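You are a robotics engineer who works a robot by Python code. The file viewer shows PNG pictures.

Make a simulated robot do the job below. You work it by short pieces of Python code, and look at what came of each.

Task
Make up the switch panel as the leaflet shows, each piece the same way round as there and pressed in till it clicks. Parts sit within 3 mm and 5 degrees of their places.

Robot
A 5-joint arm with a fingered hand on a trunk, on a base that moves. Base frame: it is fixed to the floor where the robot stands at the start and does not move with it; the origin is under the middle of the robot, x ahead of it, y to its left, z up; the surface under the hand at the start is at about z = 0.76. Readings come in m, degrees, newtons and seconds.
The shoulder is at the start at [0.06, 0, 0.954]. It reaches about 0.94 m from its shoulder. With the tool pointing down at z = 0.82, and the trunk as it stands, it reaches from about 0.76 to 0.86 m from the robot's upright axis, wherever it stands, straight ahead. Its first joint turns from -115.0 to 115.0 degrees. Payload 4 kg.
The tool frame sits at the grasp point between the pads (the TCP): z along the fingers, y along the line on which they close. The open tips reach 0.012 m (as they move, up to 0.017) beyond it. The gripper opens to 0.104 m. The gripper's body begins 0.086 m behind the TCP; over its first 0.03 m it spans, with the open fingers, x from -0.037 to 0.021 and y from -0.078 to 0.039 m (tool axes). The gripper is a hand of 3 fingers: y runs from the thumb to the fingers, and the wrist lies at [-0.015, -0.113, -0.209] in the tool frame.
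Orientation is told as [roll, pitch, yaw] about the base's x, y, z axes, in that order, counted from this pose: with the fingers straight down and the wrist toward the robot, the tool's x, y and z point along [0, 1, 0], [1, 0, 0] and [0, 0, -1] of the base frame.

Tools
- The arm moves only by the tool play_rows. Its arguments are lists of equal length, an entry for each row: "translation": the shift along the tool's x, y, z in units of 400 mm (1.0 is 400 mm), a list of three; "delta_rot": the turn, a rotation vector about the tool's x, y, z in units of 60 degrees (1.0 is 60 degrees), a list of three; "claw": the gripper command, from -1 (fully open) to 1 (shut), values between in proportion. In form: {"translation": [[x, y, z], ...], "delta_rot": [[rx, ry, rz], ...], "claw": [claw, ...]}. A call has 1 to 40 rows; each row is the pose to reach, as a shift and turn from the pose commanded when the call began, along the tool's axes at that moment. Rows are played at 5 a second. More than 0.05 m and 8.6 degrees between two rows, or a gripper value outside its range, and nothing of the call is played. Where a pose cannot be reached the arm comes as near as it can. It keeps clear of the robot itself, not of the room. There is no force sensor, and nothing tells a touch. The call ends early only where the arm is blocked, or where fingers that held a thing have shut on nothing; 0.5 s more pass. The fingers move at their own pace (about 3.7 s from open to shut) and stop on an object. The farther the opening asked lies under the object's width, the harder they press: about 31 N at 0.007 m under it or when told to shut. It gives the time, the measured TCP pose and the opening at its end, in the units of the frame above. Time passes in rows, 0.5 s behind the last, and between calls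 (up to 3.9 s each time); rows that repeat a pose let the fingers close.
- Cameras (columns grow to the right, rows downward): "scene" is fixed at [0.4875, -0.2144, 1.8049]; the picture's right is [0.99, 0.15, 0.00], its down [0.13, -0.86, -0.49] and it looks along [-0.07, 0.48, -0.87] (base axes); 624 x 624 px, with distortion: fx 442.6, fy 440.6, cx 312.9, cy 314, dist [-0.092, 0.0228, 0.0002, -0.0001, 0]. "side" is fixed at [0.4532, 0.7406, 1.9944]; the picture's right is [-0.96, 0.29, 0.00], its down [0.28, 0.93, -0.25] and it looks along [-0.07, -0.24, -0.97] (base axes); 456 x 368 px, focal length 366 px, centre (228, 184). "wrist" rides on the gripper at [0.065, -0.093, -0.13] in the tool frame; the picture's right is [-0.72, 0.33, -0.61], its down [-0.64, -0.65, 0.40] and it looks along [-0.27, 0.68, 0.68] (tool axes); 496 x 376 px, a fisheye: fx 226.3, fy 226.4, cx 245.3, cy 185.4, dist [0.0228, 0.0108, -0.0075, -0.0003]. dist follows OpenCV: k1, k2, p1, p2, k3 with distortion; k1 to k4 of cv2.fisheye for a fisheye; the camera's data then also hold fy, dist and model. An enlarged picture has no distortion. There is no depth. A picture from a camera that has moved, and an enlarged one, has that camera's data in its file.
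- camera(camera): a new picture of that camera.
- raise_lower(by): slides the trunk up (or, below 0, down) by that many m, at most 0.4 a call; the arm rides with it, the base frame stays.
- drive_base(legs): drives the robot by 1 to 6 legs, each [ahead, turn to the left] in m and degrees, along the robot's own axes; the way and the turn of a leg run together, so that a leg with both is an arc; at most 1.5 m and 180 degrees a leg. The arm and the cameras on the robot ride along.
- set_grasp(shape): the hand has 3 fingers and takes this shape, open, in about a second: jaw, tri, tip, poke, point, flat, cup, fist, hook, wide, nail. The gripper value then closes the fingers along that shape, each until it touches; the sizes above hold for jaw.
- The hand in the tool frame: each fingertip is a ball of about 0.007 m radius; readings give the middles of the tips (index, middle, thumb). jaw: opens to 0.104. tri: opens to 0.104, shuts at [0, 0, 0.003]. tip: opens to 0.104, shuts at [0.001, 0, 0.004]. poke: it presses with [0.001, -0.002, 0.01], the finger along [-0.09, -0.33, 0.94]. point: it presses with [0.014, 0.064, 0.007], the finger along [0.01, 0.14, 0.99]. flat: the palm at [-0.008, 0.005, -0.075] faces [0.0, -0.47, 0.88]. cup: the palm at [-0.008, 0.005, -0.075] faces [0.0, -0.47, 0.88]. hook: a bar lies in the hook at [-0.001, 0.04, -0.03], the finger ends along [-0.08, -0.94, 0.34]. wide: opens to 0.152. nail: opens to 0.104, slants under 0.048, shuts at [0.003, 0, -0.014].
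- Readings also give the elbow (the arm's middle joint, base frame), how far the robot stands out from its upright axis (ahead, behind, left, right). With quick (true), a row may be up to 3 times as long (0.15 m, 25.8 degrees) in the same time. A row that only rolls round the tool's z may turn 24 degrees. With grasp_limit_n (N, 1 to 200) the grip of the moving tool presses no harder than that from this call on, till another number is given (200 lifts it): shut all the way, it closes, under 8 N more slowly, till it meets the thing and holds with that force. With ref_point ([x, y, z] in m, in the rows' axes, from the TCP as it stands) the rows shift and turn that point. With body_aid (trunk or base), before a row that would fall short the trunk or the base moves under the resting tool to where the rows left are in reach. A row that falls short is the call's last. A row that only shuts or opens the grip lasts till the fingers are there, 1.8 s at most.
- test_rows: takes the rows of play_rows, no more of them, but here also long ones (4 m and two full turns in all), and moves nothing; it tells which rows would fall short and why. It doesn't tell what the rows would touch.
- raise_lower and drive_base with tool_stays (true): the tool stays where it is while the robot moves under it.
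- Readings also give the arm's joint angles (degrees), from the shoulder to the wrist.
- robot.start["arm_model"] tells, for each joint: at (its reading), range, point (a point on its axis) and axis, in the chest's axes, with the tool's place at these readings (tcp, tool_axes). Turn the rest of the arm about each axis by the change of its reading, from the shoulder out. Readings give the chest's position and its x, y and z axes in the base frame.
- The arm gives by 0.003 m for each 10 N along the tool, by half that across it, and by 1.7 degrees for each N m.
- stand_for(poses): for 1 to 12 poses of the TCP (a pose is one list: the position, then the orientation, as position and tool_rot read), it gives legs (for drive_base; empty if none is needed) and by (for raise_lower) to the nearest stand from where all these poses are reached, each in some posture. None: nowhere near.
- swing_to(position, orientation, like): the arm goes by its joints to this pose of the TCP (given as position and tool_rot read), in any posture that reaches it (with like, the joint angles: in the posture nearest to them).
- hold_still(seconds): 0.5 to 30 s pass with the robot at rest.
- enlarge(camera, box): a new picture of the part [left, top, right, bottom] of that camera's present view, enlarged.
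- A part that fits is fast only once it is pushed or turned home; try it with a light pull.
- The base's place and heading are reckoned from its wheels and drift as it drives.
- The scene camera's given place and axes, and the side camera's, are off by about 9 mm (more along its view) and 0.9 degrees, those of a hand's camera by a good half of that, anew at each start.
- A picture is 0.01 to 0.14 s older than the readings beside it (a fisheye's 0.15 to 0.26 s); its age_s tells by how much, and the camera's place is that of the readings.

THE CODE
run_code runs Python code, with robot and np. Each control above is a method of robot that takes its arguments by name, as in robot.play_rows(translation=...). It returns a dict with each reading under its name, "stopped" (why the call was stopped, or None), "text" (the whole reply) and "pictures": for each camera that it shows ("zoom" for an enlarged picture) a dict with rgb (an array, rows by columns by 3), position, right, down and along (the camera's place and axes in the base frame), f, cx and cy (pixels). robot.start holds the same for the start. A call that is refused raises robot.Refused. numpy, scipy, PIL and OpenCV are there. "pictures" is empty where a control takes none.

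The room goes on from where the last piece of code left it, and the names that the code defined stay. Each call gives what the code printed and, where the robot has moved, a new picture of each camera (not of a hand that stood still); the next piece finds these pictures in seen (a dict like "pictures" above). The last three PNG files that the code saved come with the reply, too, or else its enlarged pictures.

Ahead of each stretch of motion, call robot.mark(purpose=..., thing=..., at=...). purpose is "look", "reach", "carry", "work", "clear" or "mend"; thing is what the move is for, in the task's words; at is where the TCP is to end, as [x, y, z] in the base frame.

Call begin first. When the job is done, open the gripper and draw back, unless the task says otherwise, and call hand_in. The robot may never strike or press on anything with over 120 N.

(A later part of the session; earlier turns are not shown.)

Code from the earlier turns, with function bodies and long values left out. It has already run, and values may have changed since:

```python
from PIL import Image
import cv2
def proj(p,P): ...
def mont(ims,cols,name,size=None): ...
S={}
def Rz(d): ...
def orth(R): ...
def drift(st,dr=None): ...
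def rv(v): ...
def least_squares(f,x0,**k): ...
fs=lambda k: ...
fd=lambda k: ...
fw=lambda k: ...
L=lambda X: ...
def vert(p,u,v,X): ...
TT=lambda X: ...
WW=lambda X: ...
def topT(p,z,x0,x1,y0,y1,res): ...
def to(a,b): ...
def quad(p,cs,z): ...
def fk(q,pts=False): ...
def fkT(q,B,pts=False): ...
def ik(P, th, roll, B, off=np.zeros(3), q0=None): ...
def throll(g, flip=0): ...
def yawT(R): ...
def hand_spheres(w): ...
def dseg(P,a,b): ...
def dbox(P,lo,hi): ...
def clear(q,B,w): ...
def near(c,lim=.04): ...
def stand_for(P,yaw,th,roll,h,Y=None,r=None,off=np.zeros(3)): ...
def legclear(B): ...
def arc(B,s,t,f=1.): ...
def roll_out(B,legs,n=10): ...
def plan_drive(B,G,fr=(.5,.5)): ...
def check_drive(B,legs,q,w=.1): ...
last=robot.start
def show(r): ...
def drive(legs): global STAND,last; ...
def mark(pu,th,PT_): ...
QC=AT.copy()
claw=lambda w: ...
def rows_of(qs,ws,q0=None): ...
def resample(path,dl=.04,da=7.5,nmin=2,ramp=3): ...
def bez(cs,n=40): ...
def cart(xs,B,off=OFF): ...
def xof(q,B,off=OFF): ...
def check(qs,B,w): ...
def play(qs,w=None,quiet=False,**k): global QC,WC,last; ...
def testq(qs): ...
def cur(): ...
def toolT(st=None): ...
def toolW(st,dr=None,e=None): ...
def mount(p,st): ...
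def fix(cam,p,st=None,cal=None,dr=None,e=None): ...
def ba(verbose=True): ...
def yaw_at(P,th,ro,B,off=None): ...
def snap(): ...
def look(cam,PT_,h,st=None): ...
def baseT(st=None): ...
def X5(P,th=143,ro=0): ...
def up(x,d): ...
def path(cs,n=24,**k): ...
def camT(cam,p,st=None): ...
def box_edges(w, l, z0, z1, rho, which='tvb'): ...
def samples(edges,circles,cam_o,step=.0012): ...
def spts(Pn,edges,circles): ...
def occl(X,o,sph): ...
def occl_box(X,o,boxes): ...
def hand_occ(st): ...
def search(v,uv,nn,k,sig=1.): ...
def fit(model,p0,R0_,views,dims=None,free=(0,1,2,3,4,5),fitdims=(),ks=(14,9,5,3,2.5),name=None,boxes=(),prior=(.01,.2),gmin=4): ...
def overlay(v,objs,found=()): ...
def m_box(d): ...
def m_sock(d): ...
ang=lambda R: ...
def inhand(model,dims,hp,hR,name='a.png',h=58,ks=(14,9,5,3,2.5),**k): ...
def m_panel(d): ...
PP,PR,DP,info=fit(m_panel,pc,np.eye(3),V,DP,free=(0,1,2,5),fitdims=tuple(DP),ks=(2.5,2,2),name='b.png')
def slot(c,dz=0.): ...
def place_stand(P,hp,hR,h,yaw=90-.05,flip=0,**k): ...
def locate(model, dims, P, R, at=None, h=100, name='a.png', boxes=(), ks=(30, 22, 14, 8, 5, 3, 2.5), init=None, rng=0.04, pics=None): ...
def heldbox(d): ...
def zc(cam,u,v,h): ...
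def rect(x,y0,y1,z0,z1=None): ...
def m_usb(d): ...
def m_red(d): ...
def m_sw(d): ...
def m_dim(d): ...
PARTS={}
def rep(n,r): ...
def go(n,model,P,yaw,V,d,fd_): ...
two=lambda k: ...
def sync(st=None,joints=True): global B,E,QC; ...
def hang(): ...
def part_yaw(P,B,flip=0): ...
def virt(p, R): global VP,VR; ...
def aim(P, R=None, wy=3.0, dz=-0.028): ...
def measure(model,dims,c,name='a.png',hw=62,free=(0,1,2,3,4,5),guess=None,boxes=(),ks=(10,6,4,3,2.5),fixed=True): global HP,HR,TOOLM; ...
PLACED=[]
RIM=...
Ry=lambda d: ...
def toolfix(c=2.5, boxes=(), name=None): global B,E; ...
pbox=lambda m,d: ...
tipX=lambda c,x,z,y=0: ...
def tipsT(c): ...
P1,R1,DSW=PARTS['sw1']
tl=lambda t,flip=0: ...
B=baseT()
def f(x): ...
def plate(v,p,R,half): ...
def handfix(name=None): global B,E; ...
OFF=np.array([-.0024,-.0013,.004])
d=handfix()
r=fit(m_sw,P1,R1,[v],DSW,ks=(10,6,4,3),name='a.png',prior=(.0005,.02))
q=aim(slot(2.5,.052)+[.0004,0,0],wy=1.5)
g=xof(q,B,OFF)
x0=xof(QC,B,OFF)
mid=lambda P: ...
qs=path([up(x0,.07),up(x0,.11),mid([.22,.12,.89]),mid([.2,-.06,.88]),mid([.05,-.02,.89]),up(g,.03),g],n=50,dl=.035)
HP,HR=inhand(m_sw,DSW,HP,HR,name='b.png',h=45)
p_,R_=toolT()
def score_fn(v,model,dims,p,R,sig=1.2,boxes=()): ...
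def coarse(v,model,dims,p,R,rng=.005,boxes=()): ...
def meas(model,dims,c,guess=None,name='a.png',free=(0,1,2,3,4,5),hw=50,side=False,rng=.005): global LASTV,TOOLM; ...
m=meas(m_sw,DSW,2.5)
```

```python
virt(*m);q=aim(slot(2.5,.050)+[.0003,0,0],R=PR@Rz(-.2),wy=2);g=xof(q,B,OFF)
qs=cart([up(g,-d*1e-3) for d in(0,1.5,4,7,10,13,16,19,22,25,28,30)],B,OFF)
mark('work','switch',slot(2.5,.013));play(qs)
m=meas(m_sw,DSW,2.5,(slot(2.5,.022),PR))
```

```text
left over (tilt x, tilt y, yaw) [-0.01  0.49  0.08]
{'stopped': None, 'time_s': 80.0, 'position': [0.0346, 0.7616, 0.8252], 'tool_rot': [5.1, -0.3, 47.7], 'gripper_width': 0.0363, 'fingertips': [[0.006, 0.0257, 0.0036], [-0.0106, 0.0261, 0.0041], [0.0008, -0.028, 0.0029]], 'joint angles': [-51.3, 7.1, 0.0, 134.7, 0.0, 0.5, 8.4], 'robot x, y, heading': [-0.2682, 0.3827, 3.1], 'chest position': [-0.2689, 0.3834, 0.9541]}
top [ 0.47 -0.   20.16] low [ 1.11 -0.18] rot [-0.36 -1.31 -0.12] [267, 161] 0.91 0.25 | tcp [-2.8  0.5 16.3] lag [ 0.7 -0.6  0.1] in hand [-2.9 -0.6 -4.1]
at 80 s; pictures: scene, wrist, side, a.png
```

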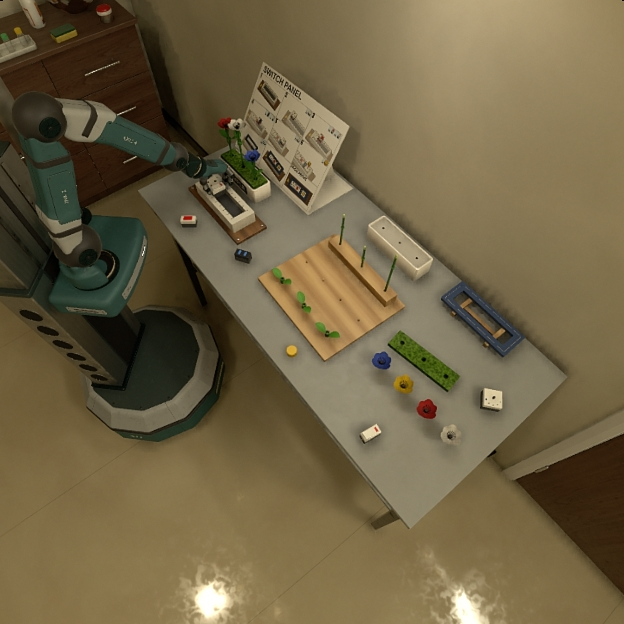

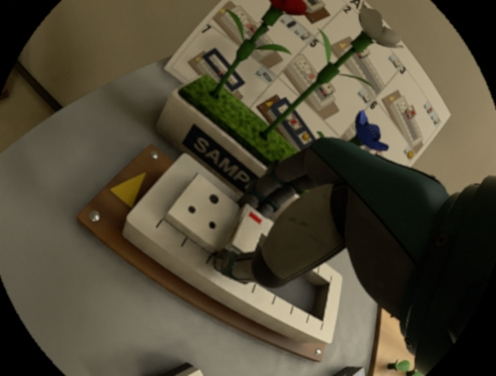

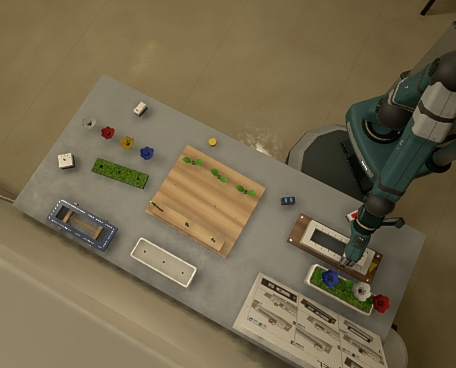

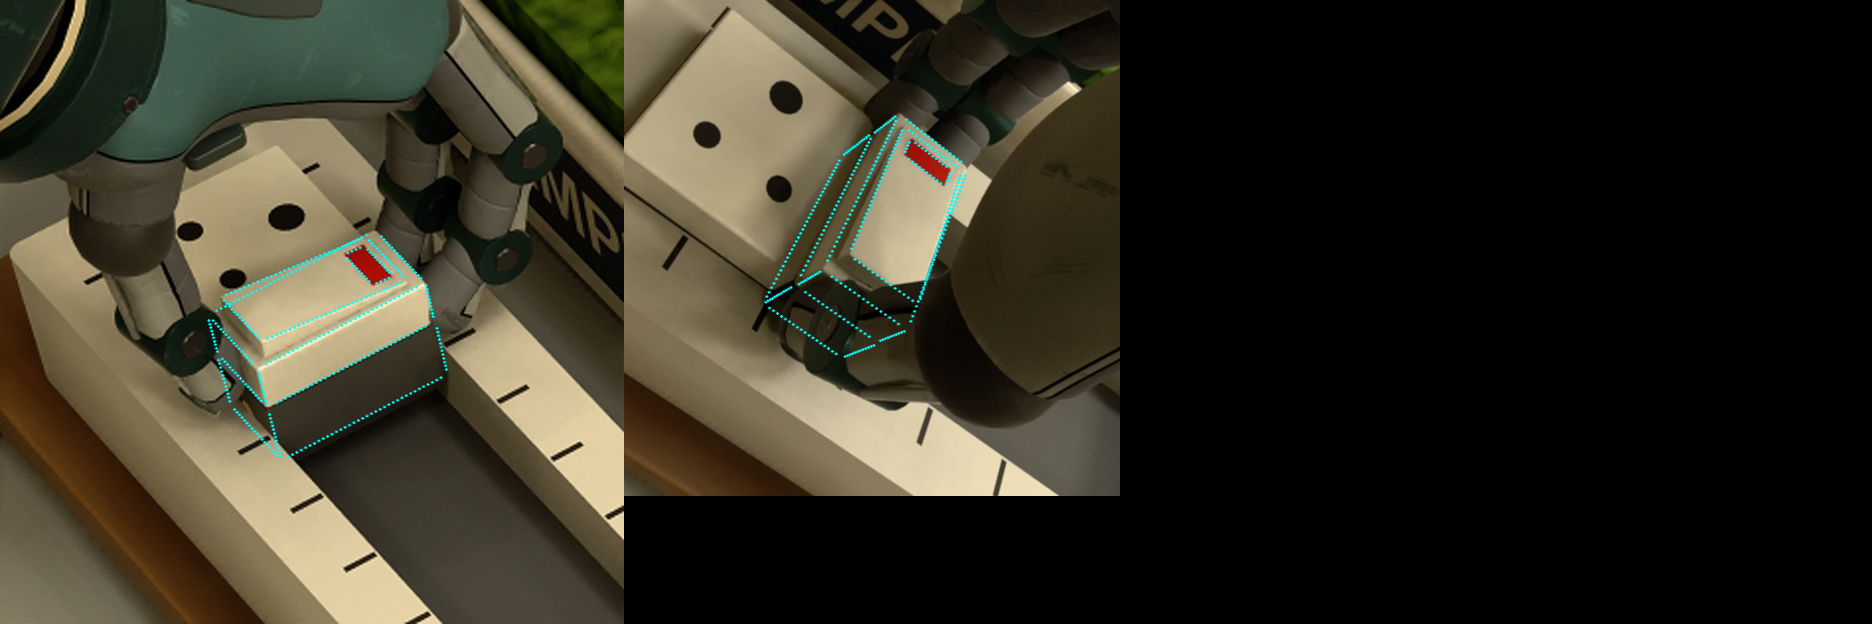

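```python
def nudge(ds,w=None,**k):
    x0=xof(QC,B,OFF);play(cart([x0+np.array([*d,0,0])*1e-3 for d in ds],B,OFF),w,quiet=True,**k);print('t',last['time_s'],'w',last['gripper_width'],'z',last['position'][2],last['fingertips'])
nudge([(-.1,0,-1.5),(-.2,0,-3.2)])
m=meas(m_sw,DSW,2.5,(slot(2.5,.017),PR),rng=.003)
# refine the body's lower edge on the modules that stand upright on the table
for n,mo,V in(('red',m_red,two('red')[:1]),('sw1',m_sw,two('sw1')[:1]),('usb',m_usb,two('usb')[:1])):
    r=fit(mo,*PARTS[n][:2],V,PARTS[n][2],free=(5,),fitdims=('h','hc'),ks=(4,3));print(n,r[2]['h'],r[2]['hc'])
im=np.clip(S['red']['rgb'][230:410,200:450].astype(float)*2.6,0,255).astype(np.uint8);Image.fromarray(im).resize((1000,720),Image.BICUBIC).save('b.png')
```

```text
t 80.6 w 0.0363 z 0.8233 [[0.006, 0.0257, 0.0036], [-0.0106, 0.0261, 0.0041], [0.0008, -0.028, 0.0029]]
top [ 0.33 -0.11 19.25] low [ 1.4  -0.24] rot [-0.26 -2.19 -0.17] [262, 151] 0.88 0.26 | tcp [-3.   0.5 15.5] lag [ 0.7 -0.5  2.5] in hand [-2.9 -0.7 -4. ]
red 0.028578073641357647 0.012181426703049728
sw1 0.028510108060183986 0.012177094100179205
usb 0.02939446476632646 0.013130800051614957
at 81 s; pictures: scene, wrist, side, a.png, b.png
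```

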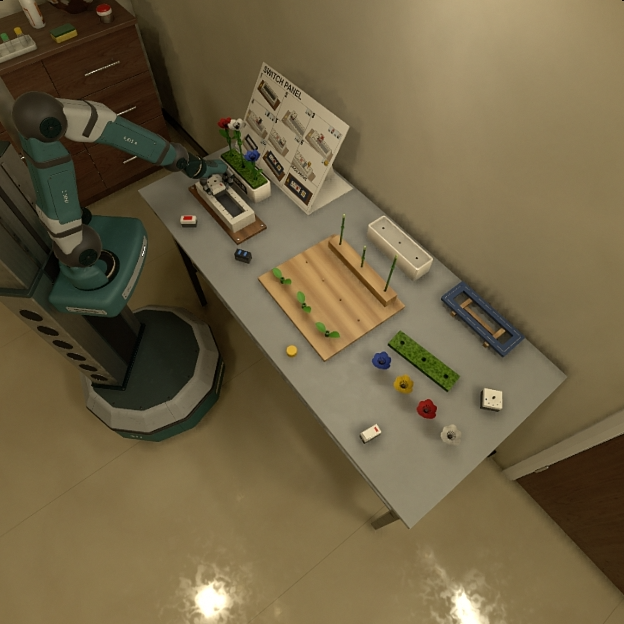

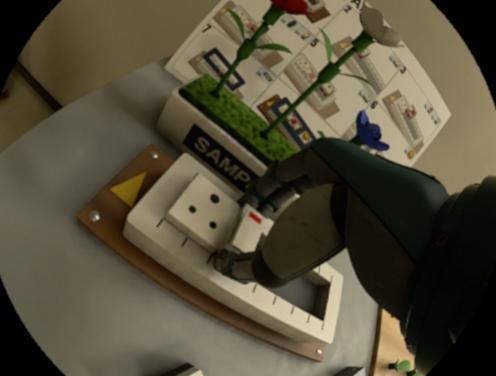

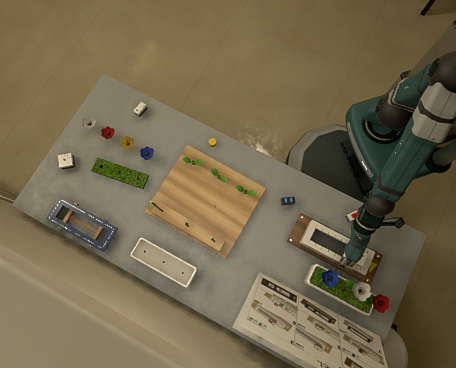

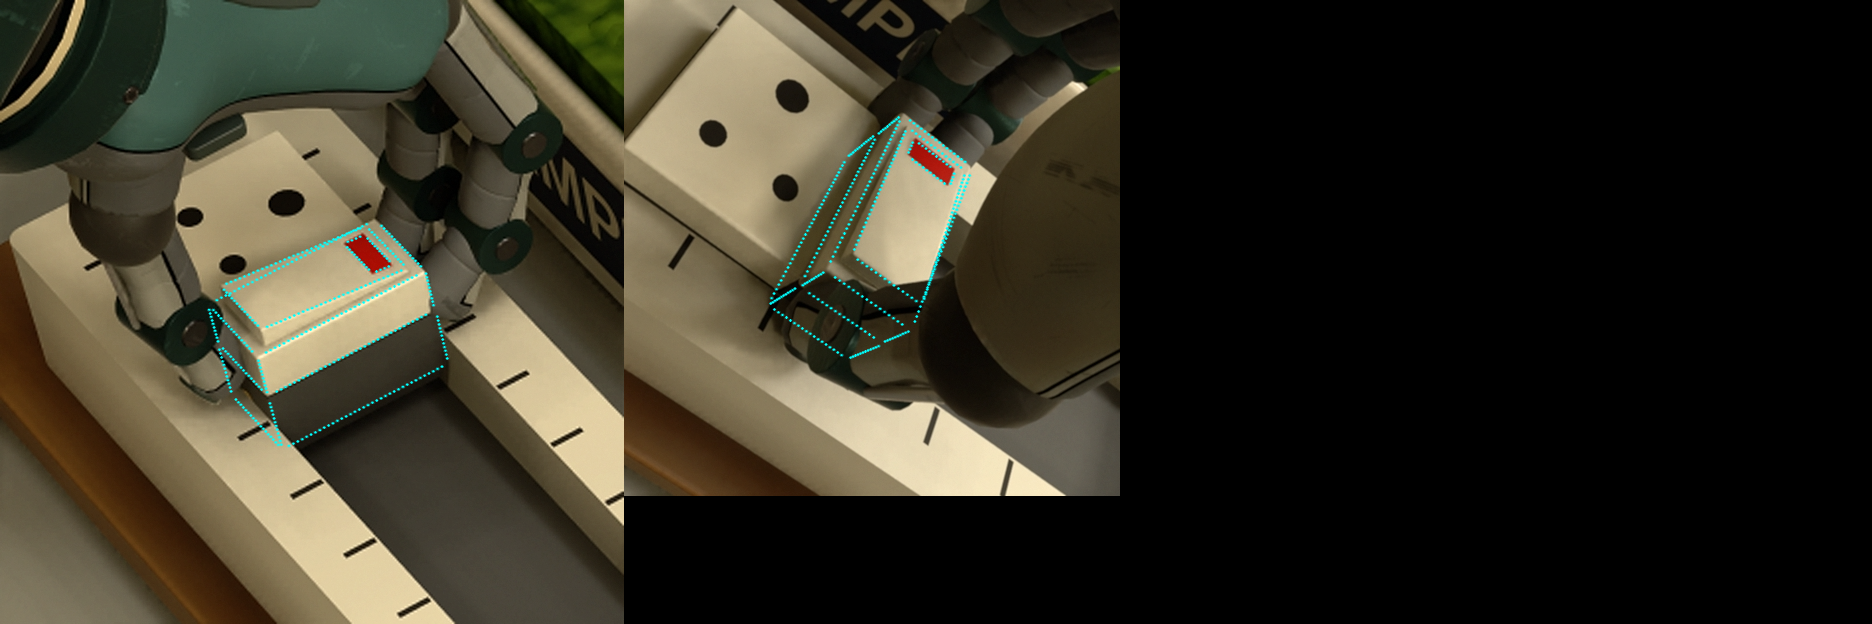

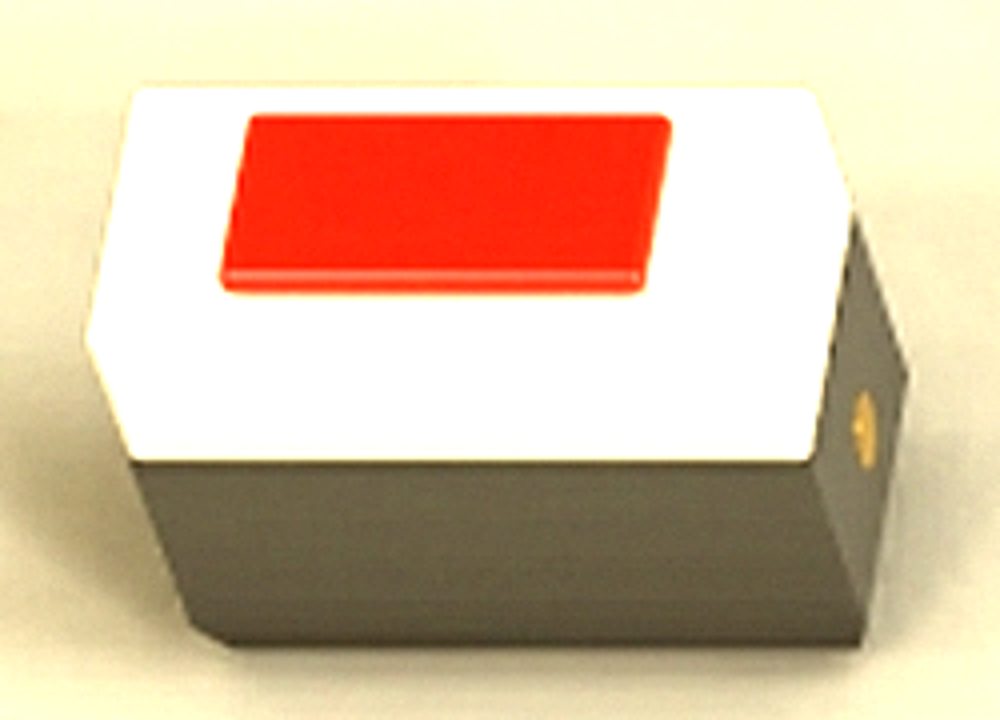

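```python
for n in('red','usb','sw1','sw2'): PARTS[n][2].update(h=.0285,dw=0.)
DSW=PARTS['sw1'][2]
m=meas(m_sw,DSW,2.5,m,rng=.003);r=robot.camera(camera='wrist');print(r['text'],r['pictures']['wrist']['position'],last['pictures'].keys())
```

```text
top [ 0.28 -0.11 19.24] low [ 1.01 -0.23] rot [-0.24 -1.49 -0.15] [263, 152] 0.87 0.35 | tcp [-2.9  0.5 15.5] lag [ 0.7 -0.6  2.5] in hand [-2.9 -0.7 -4. ]
taken [-0.0682  0.7266  0.9573] dict_keys([])
at 81 s; pictures: a.png
```

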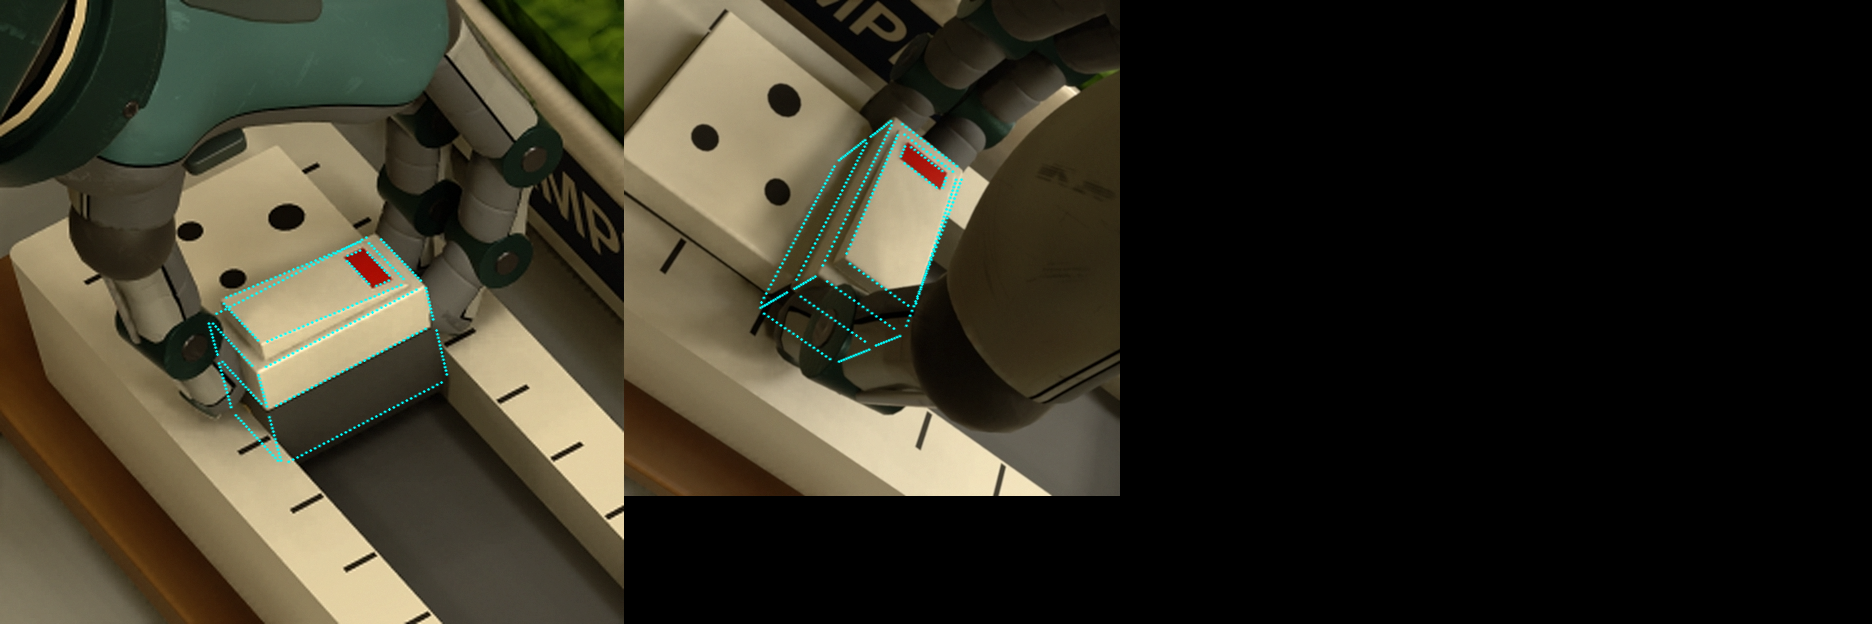

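```python
nudge([(0,0,-.2),(0,0,-.3)])
m=meas(m_sw,DSW,2.5,m,rng=.003)
```

```text
t 81.0 w 0.0363 z 0.8231 [[0.006, 0.0257, 0.0036], [-0.0112, 0.025, 0.0039], [0.0008, -0.028, 0.0029]]
top [-0.06 -0.07 18.77] low [ 0.7  -0.18] rot [-0.21 -1.55 -0.12] [262, 150] 0.9 0.32 | tcp [-3.1  0.5 14.7] lag [ 0.5 -0.6  2. ] in hand [-2.7 -0.6 -4.3]
at 81 s; pictures: scene, wrist, side, a.png
```

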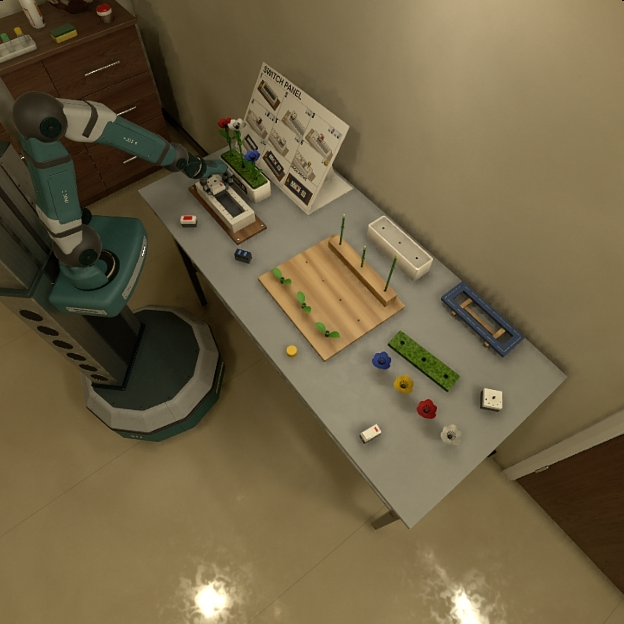

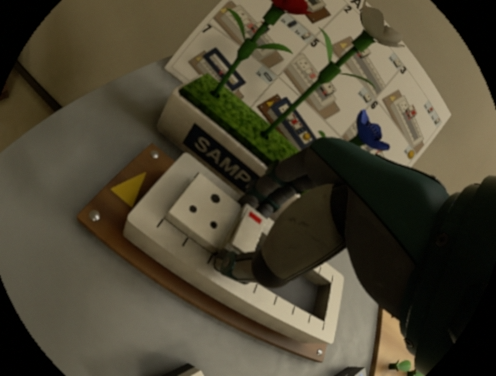

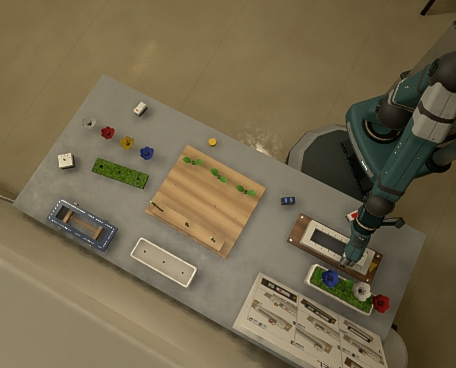

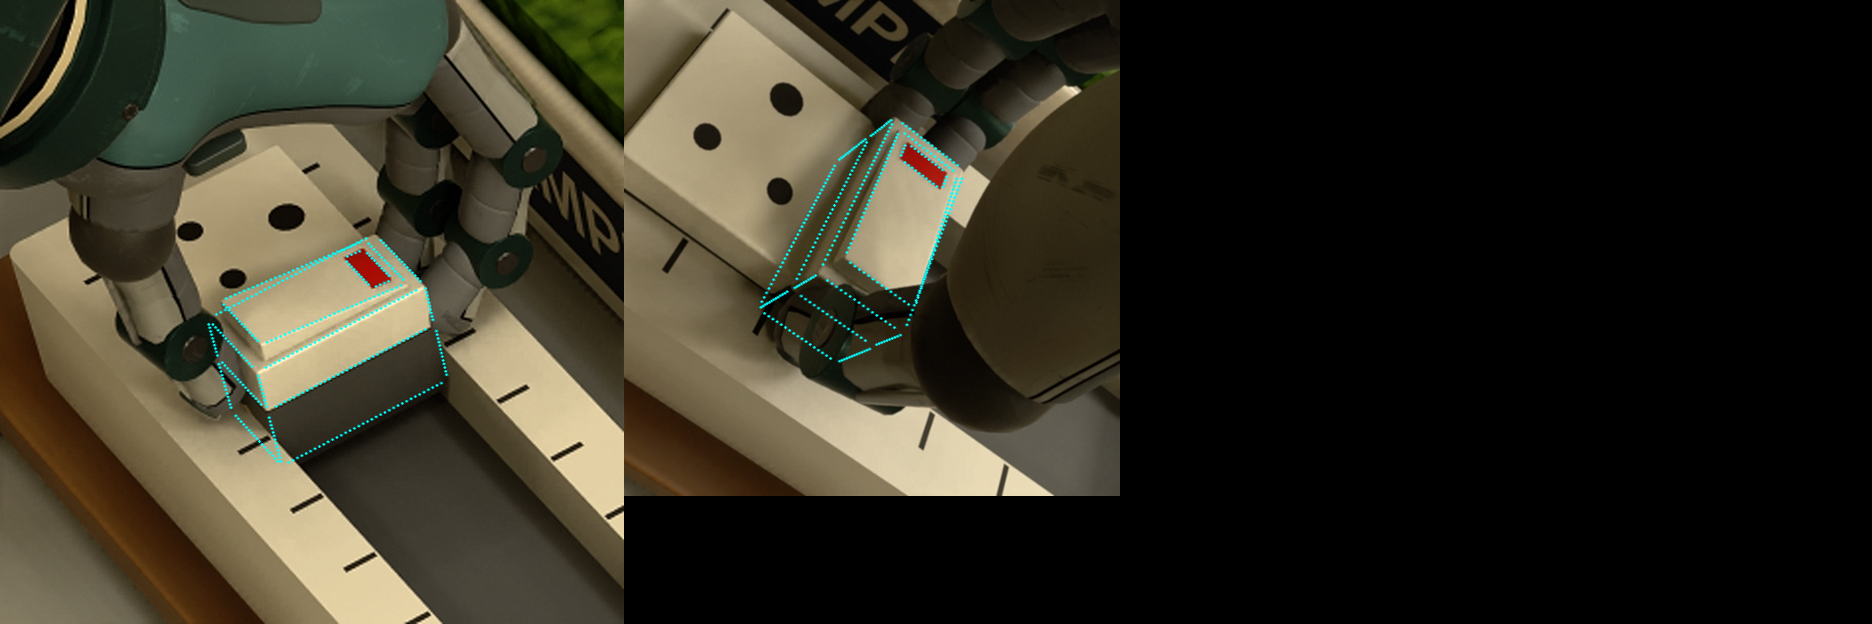

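```python
nudge([(0,0,.7),(0,0,1.4),(0,0,2)],0,grasp_limit_n=1.5)
m=meas(m_sw,DSW,2.5,m,rng=.003)
nudge([(0,0,1.5),(0,0,3),(0,0,4.5),(0,0,6),(0,0,6.2)])
m=meas(m_sw,DSW,2.5,m,rng=.006,name='b.png')
```

```text
t 82.1 w 0.0397 z 0.8231 [[0.0057, 0.0261, 0.0048], [-0.0106, 0.026, 0.004], [-0.0006, -0.0307, 0.0022]]
top [ 0.   -0.3  18.45] low [ 0.63 -0.17] rot [ 0.27 -1.28 -0.01] [281, 163] 0.93 0.33 | tcp [-3.2  0.6 14.3] lag [ 0.4 -0.5 -0.4] in hand [-2.8 -0.9 -4.4]
t 83.3 w 0.0397 z 0.8283 [[0.0065, 0.0278, 0.0036], [-0.0103, 0.0272, 0.0041], [0.0005, -0.0303, 0.0037]]
top [ 0.18 -0.44 18.55] low [ 0.66 -0.18] rot [ 0.53 -0.97  0.03] [283, 153] 0.94 0.31 | tcp [-3.2  0.4 17.8] lag [ 0.5 -0.7 -3.1] in hand [-3.3 -0.9 -1. ]
at 83 s; pictures: scene, wrist, side, a.png, b.png
```

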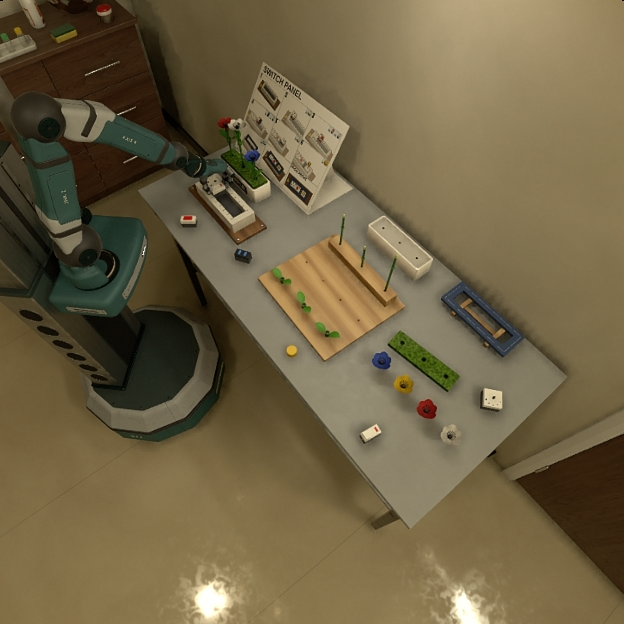

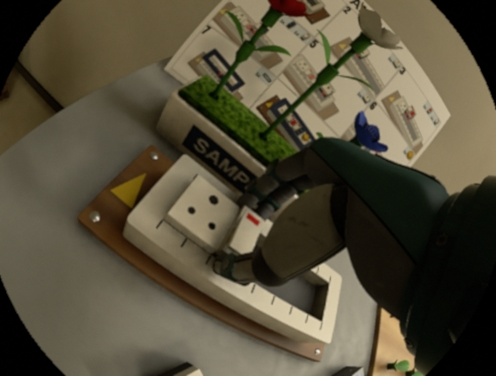

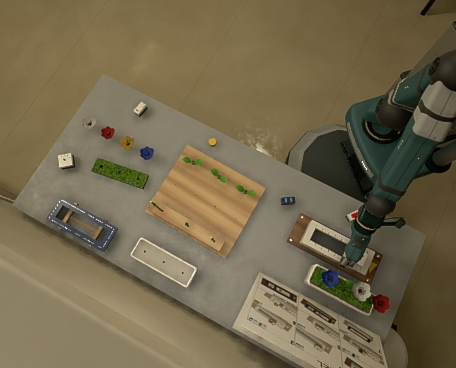

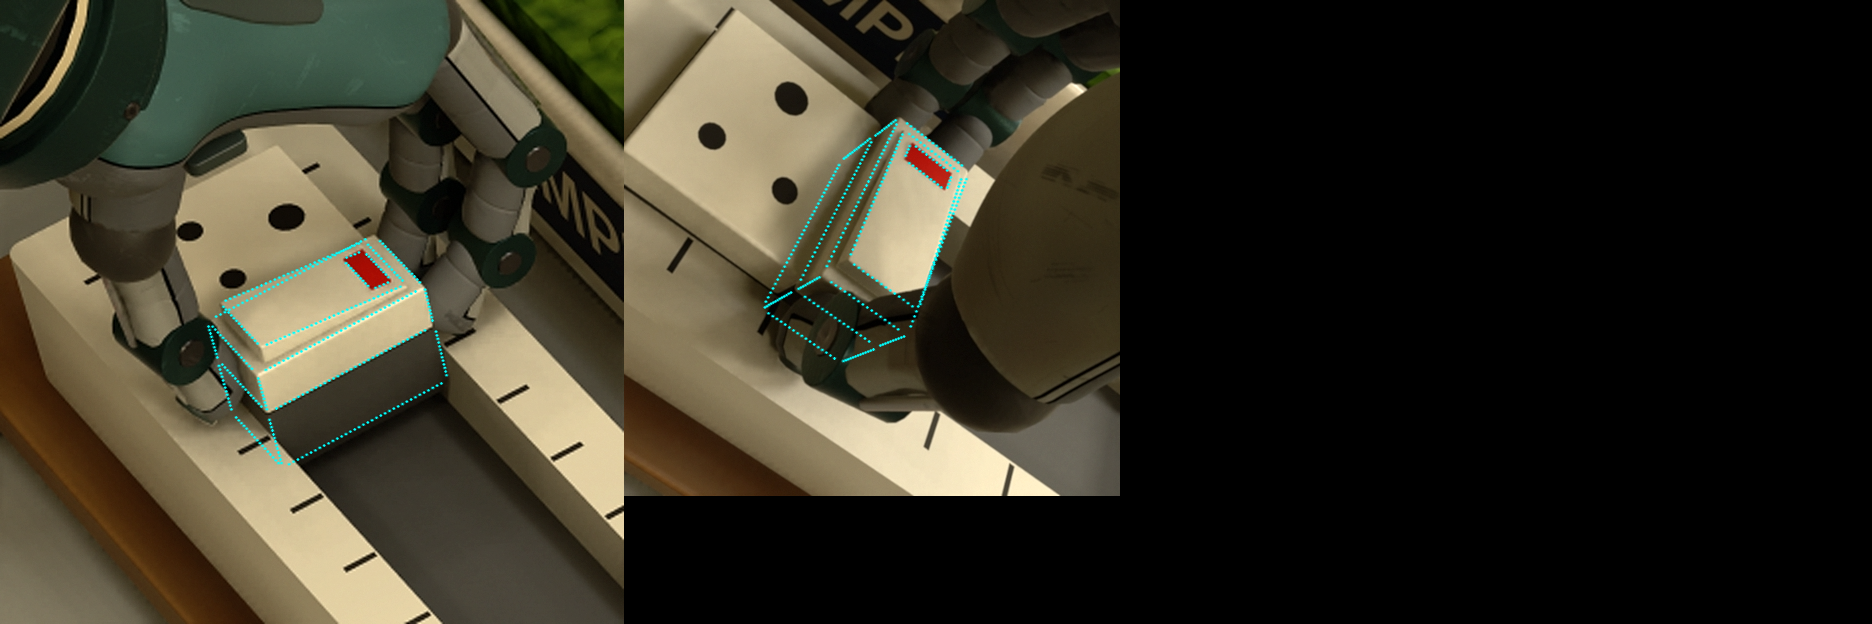

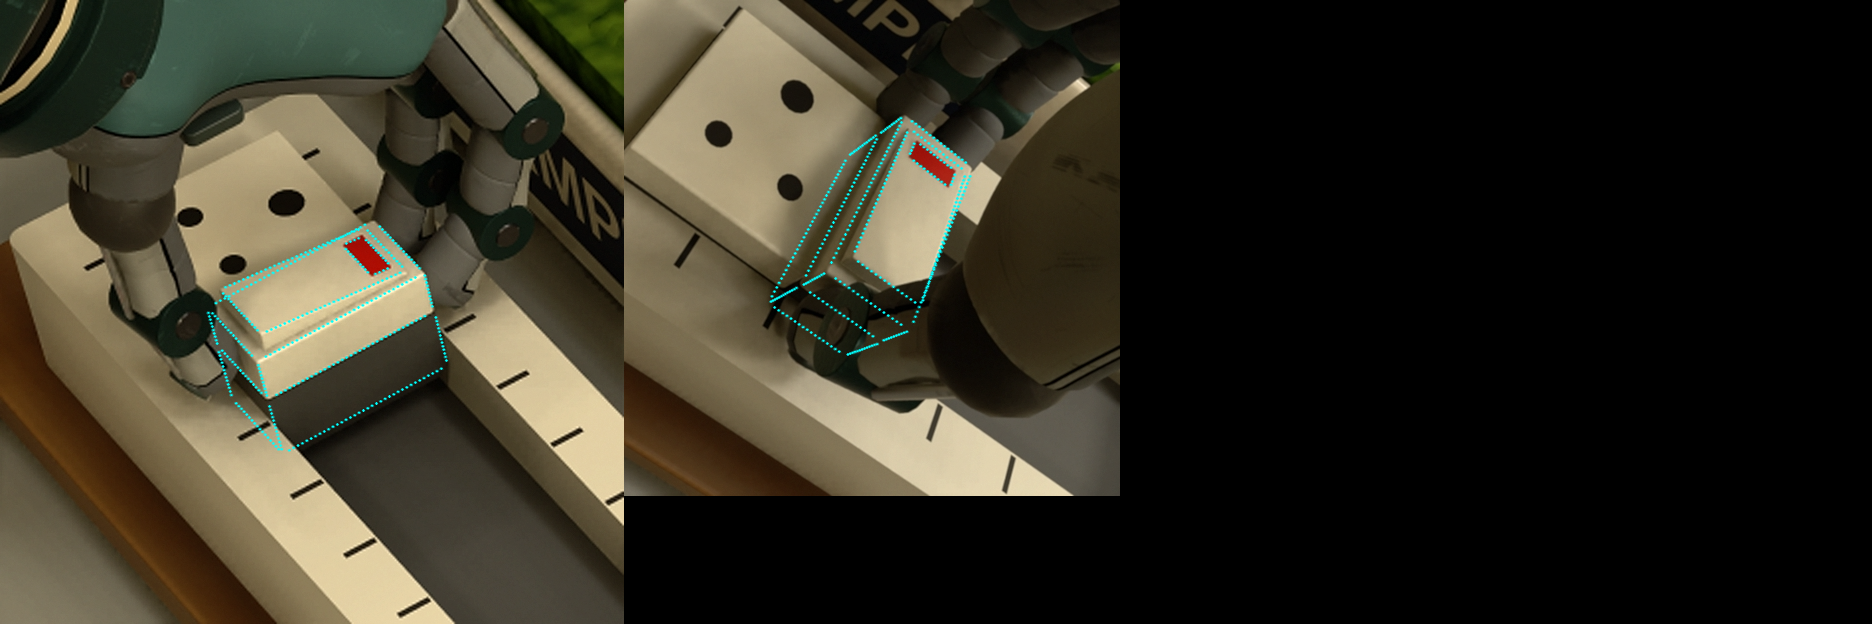

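```python
nudge([(0,0,1),(0,0,1.5),(0,0,1.2)])
m=meas(m_sw,DSW,2.5,m,rng=.003)
```

```text
t 84.0 w 0.0404 z 0.8292 [[0.0065, 0.0278, 0.0036], [-0.0109, 0.0262, 0.0043], [-0.0001, -0.0308, 0.0027]]
top [-0.12 -0.66 18.76] low [ 0.64 -0.25] rot [ 0.82 -1.56  0.16] [283, 147] 0.9 0.34 | tcp [-3.7  0.6 20.4] lag [-0.  -0.5 -1.7] in hand [-3.7 -1.3  1.3]
at 84 s; pictures: scene, wrist, side, a.png
```

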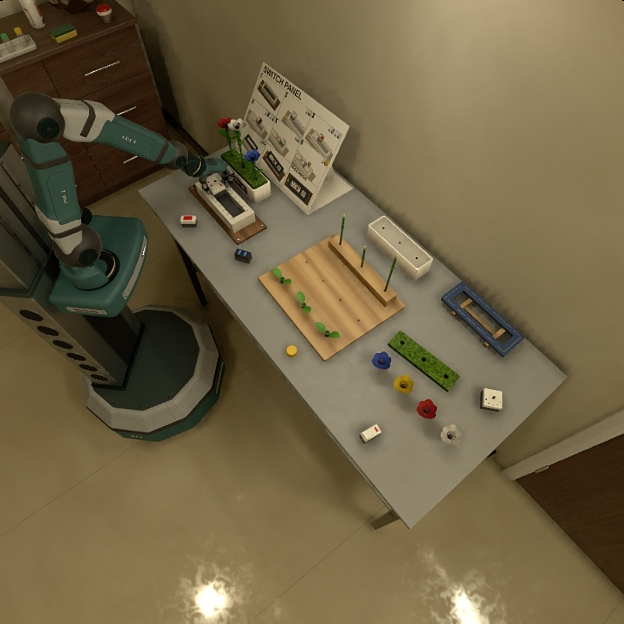

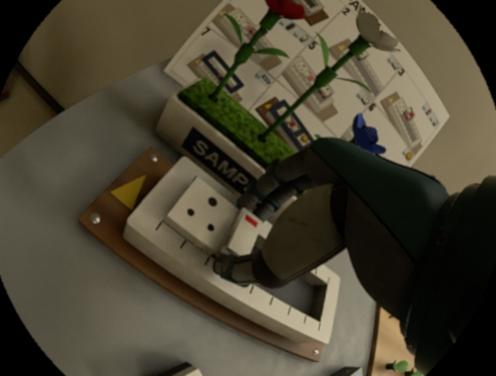

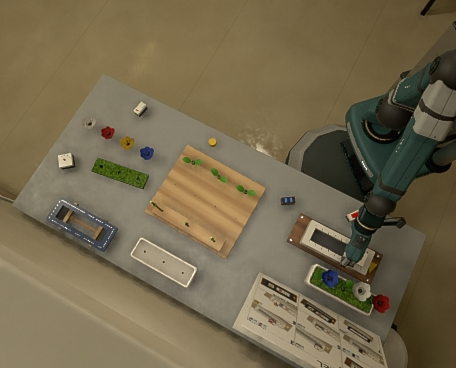

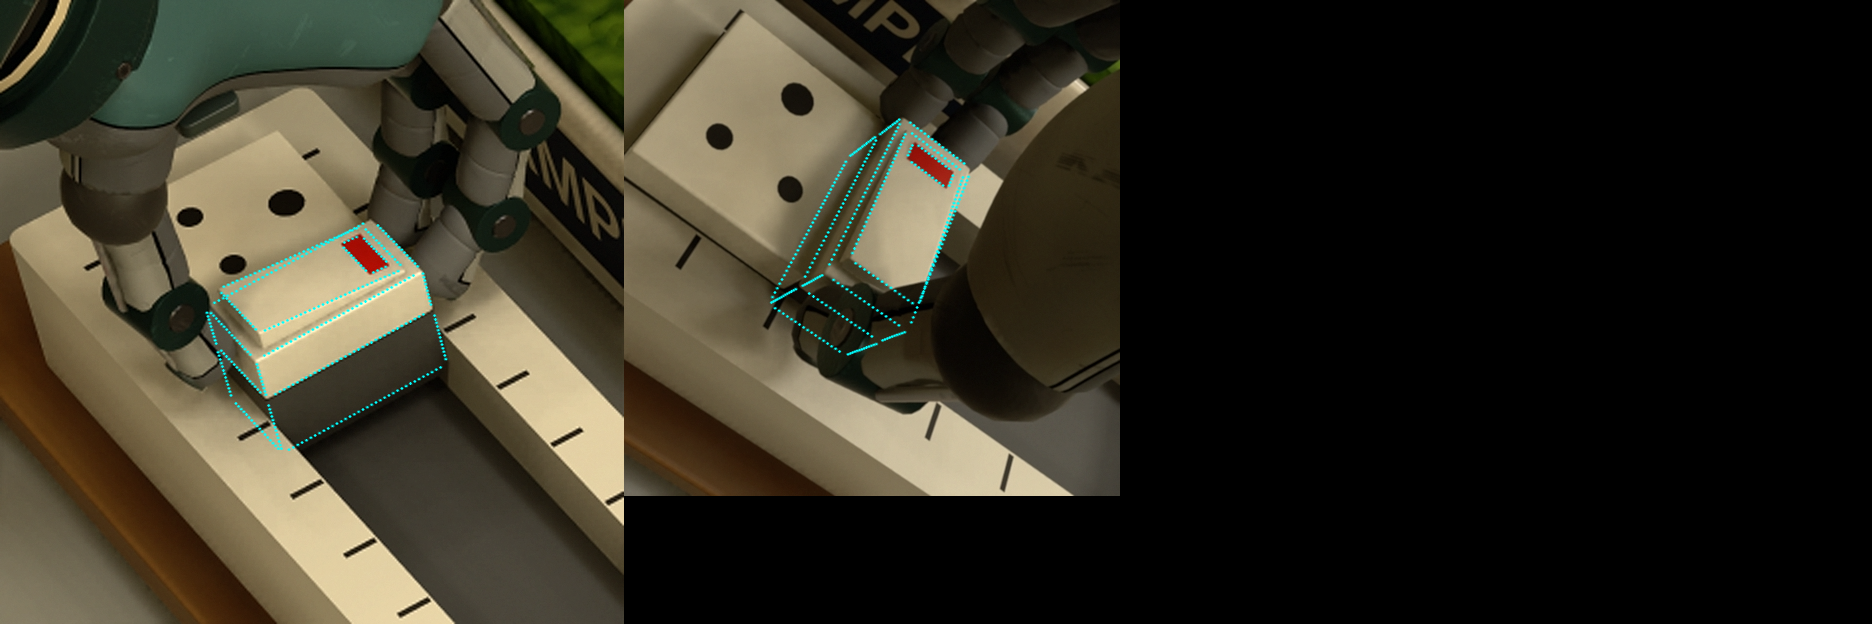

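```python
nudge([(.2,.1,-.7),(.4,.2,-1.4),(.5,.3,-2),(.5,.3,-3),(.5,.3,-5),(.5,.3,-7),(.5,.3,-9),(.5,.3,-11),(.5,.3,-12.5),(.5,.3,-13)],0,grasp_limit_n=25)
m=meas(m_sw,DSW,2.5,(slot(2.5,.013),PR),rng=.004)
```

```text
t 86.2 w 0.0356 z 0.8226 [[0.0057, 0.0253, 0.004], [-0.0103, 0.0251, 0.0047], [0.001, -0.0292, 0.0034]]
top [-0.43 -0.46 13.43] low [ 0.96 -0.03] rot [ 0.91 -2.83 -0.58] [266, 130] 0.93 0.31 | tcp [-3.7  0.6 14.1] lag [-0.6 -0.8  5. ] in hand [-3.3 -1.1  0.4]
at 86 s; pictures: scene, wrist, side, a.png
```

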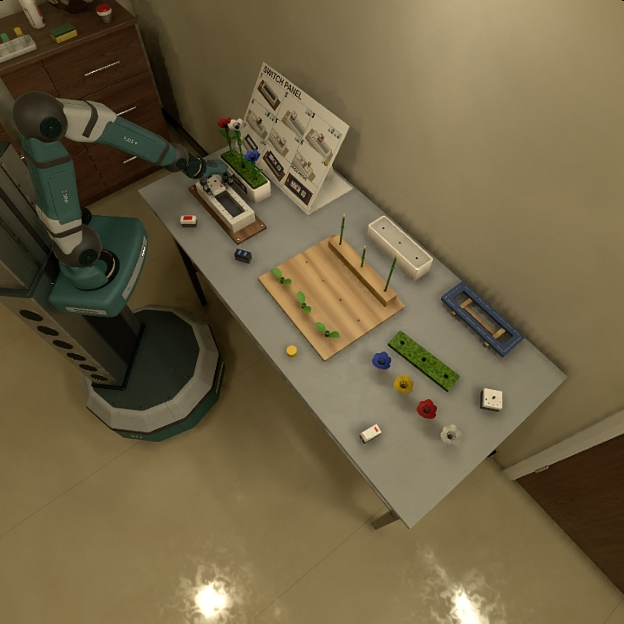

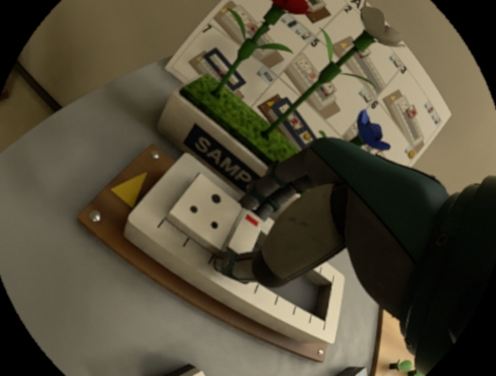

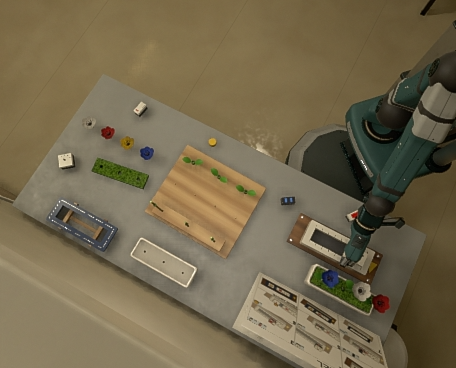

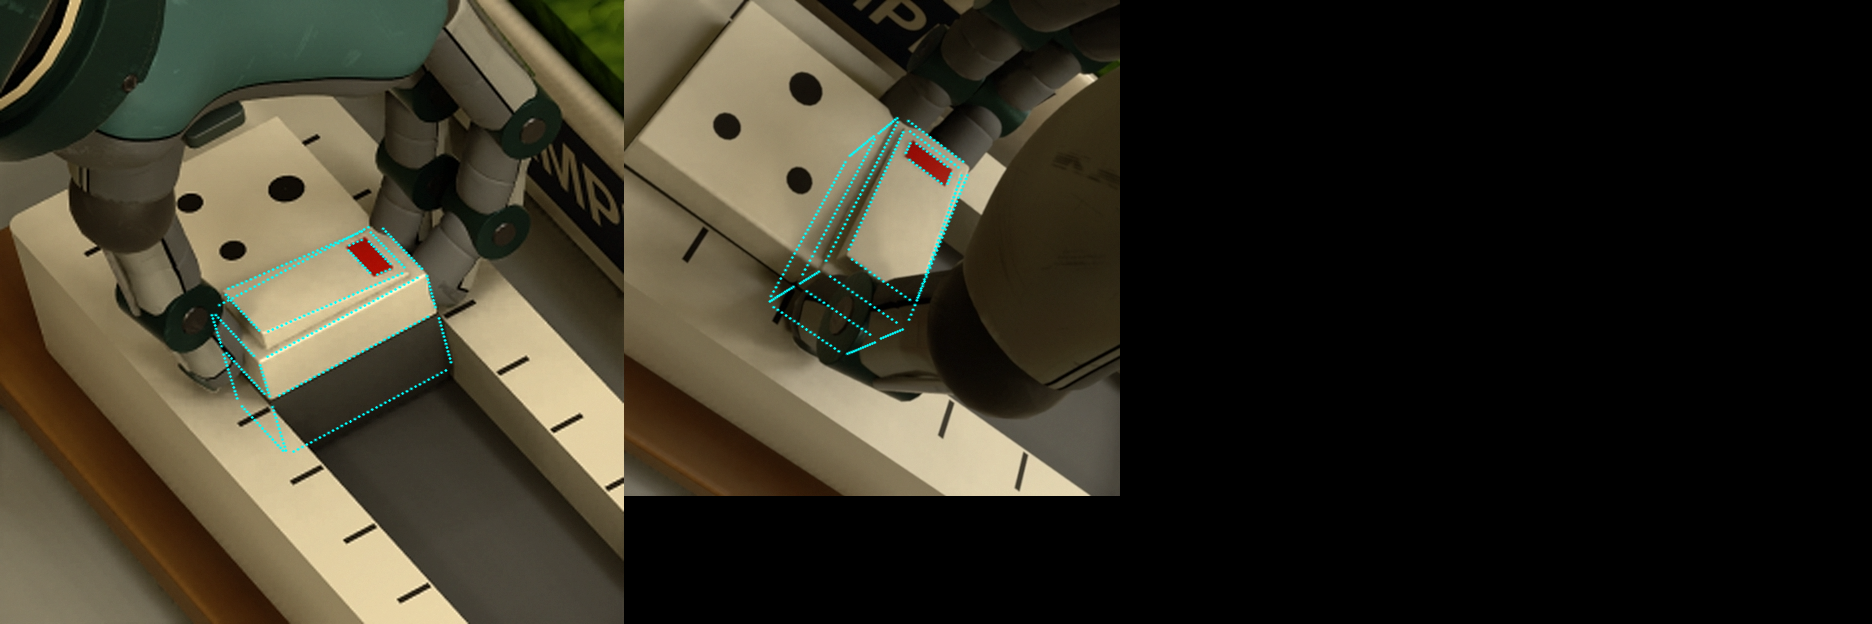

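```python
nudge([(.3,.1,-1.5),(.5,.2,-3),(.5,.2,-4.2),(.5,.2,-4.5)])
m=meas(m_sw,DSW,2.5,(slot(2.5,.012),PR),rng=.003)
```

```text
t 87.2 w 0.0359 z 0.8218 [[0.006, 0.024, 0.0041], [-0.0105, 0.0241, 0.0032], [0.001, -0.0292, 0.0034]]
top [-0.32 -0.48 12.86] low [0.79 0.08] rot [ 1.17 -2.26 -0.7 ] [257, 119] 0.93 0.29 | tcp [-3.4  1.  13.5] lag [-0.8 -0.6  8.9] in hand [-3.1 -1.5  0.3]
at 87 s; pictures: scene, wrist, side, a.png
```

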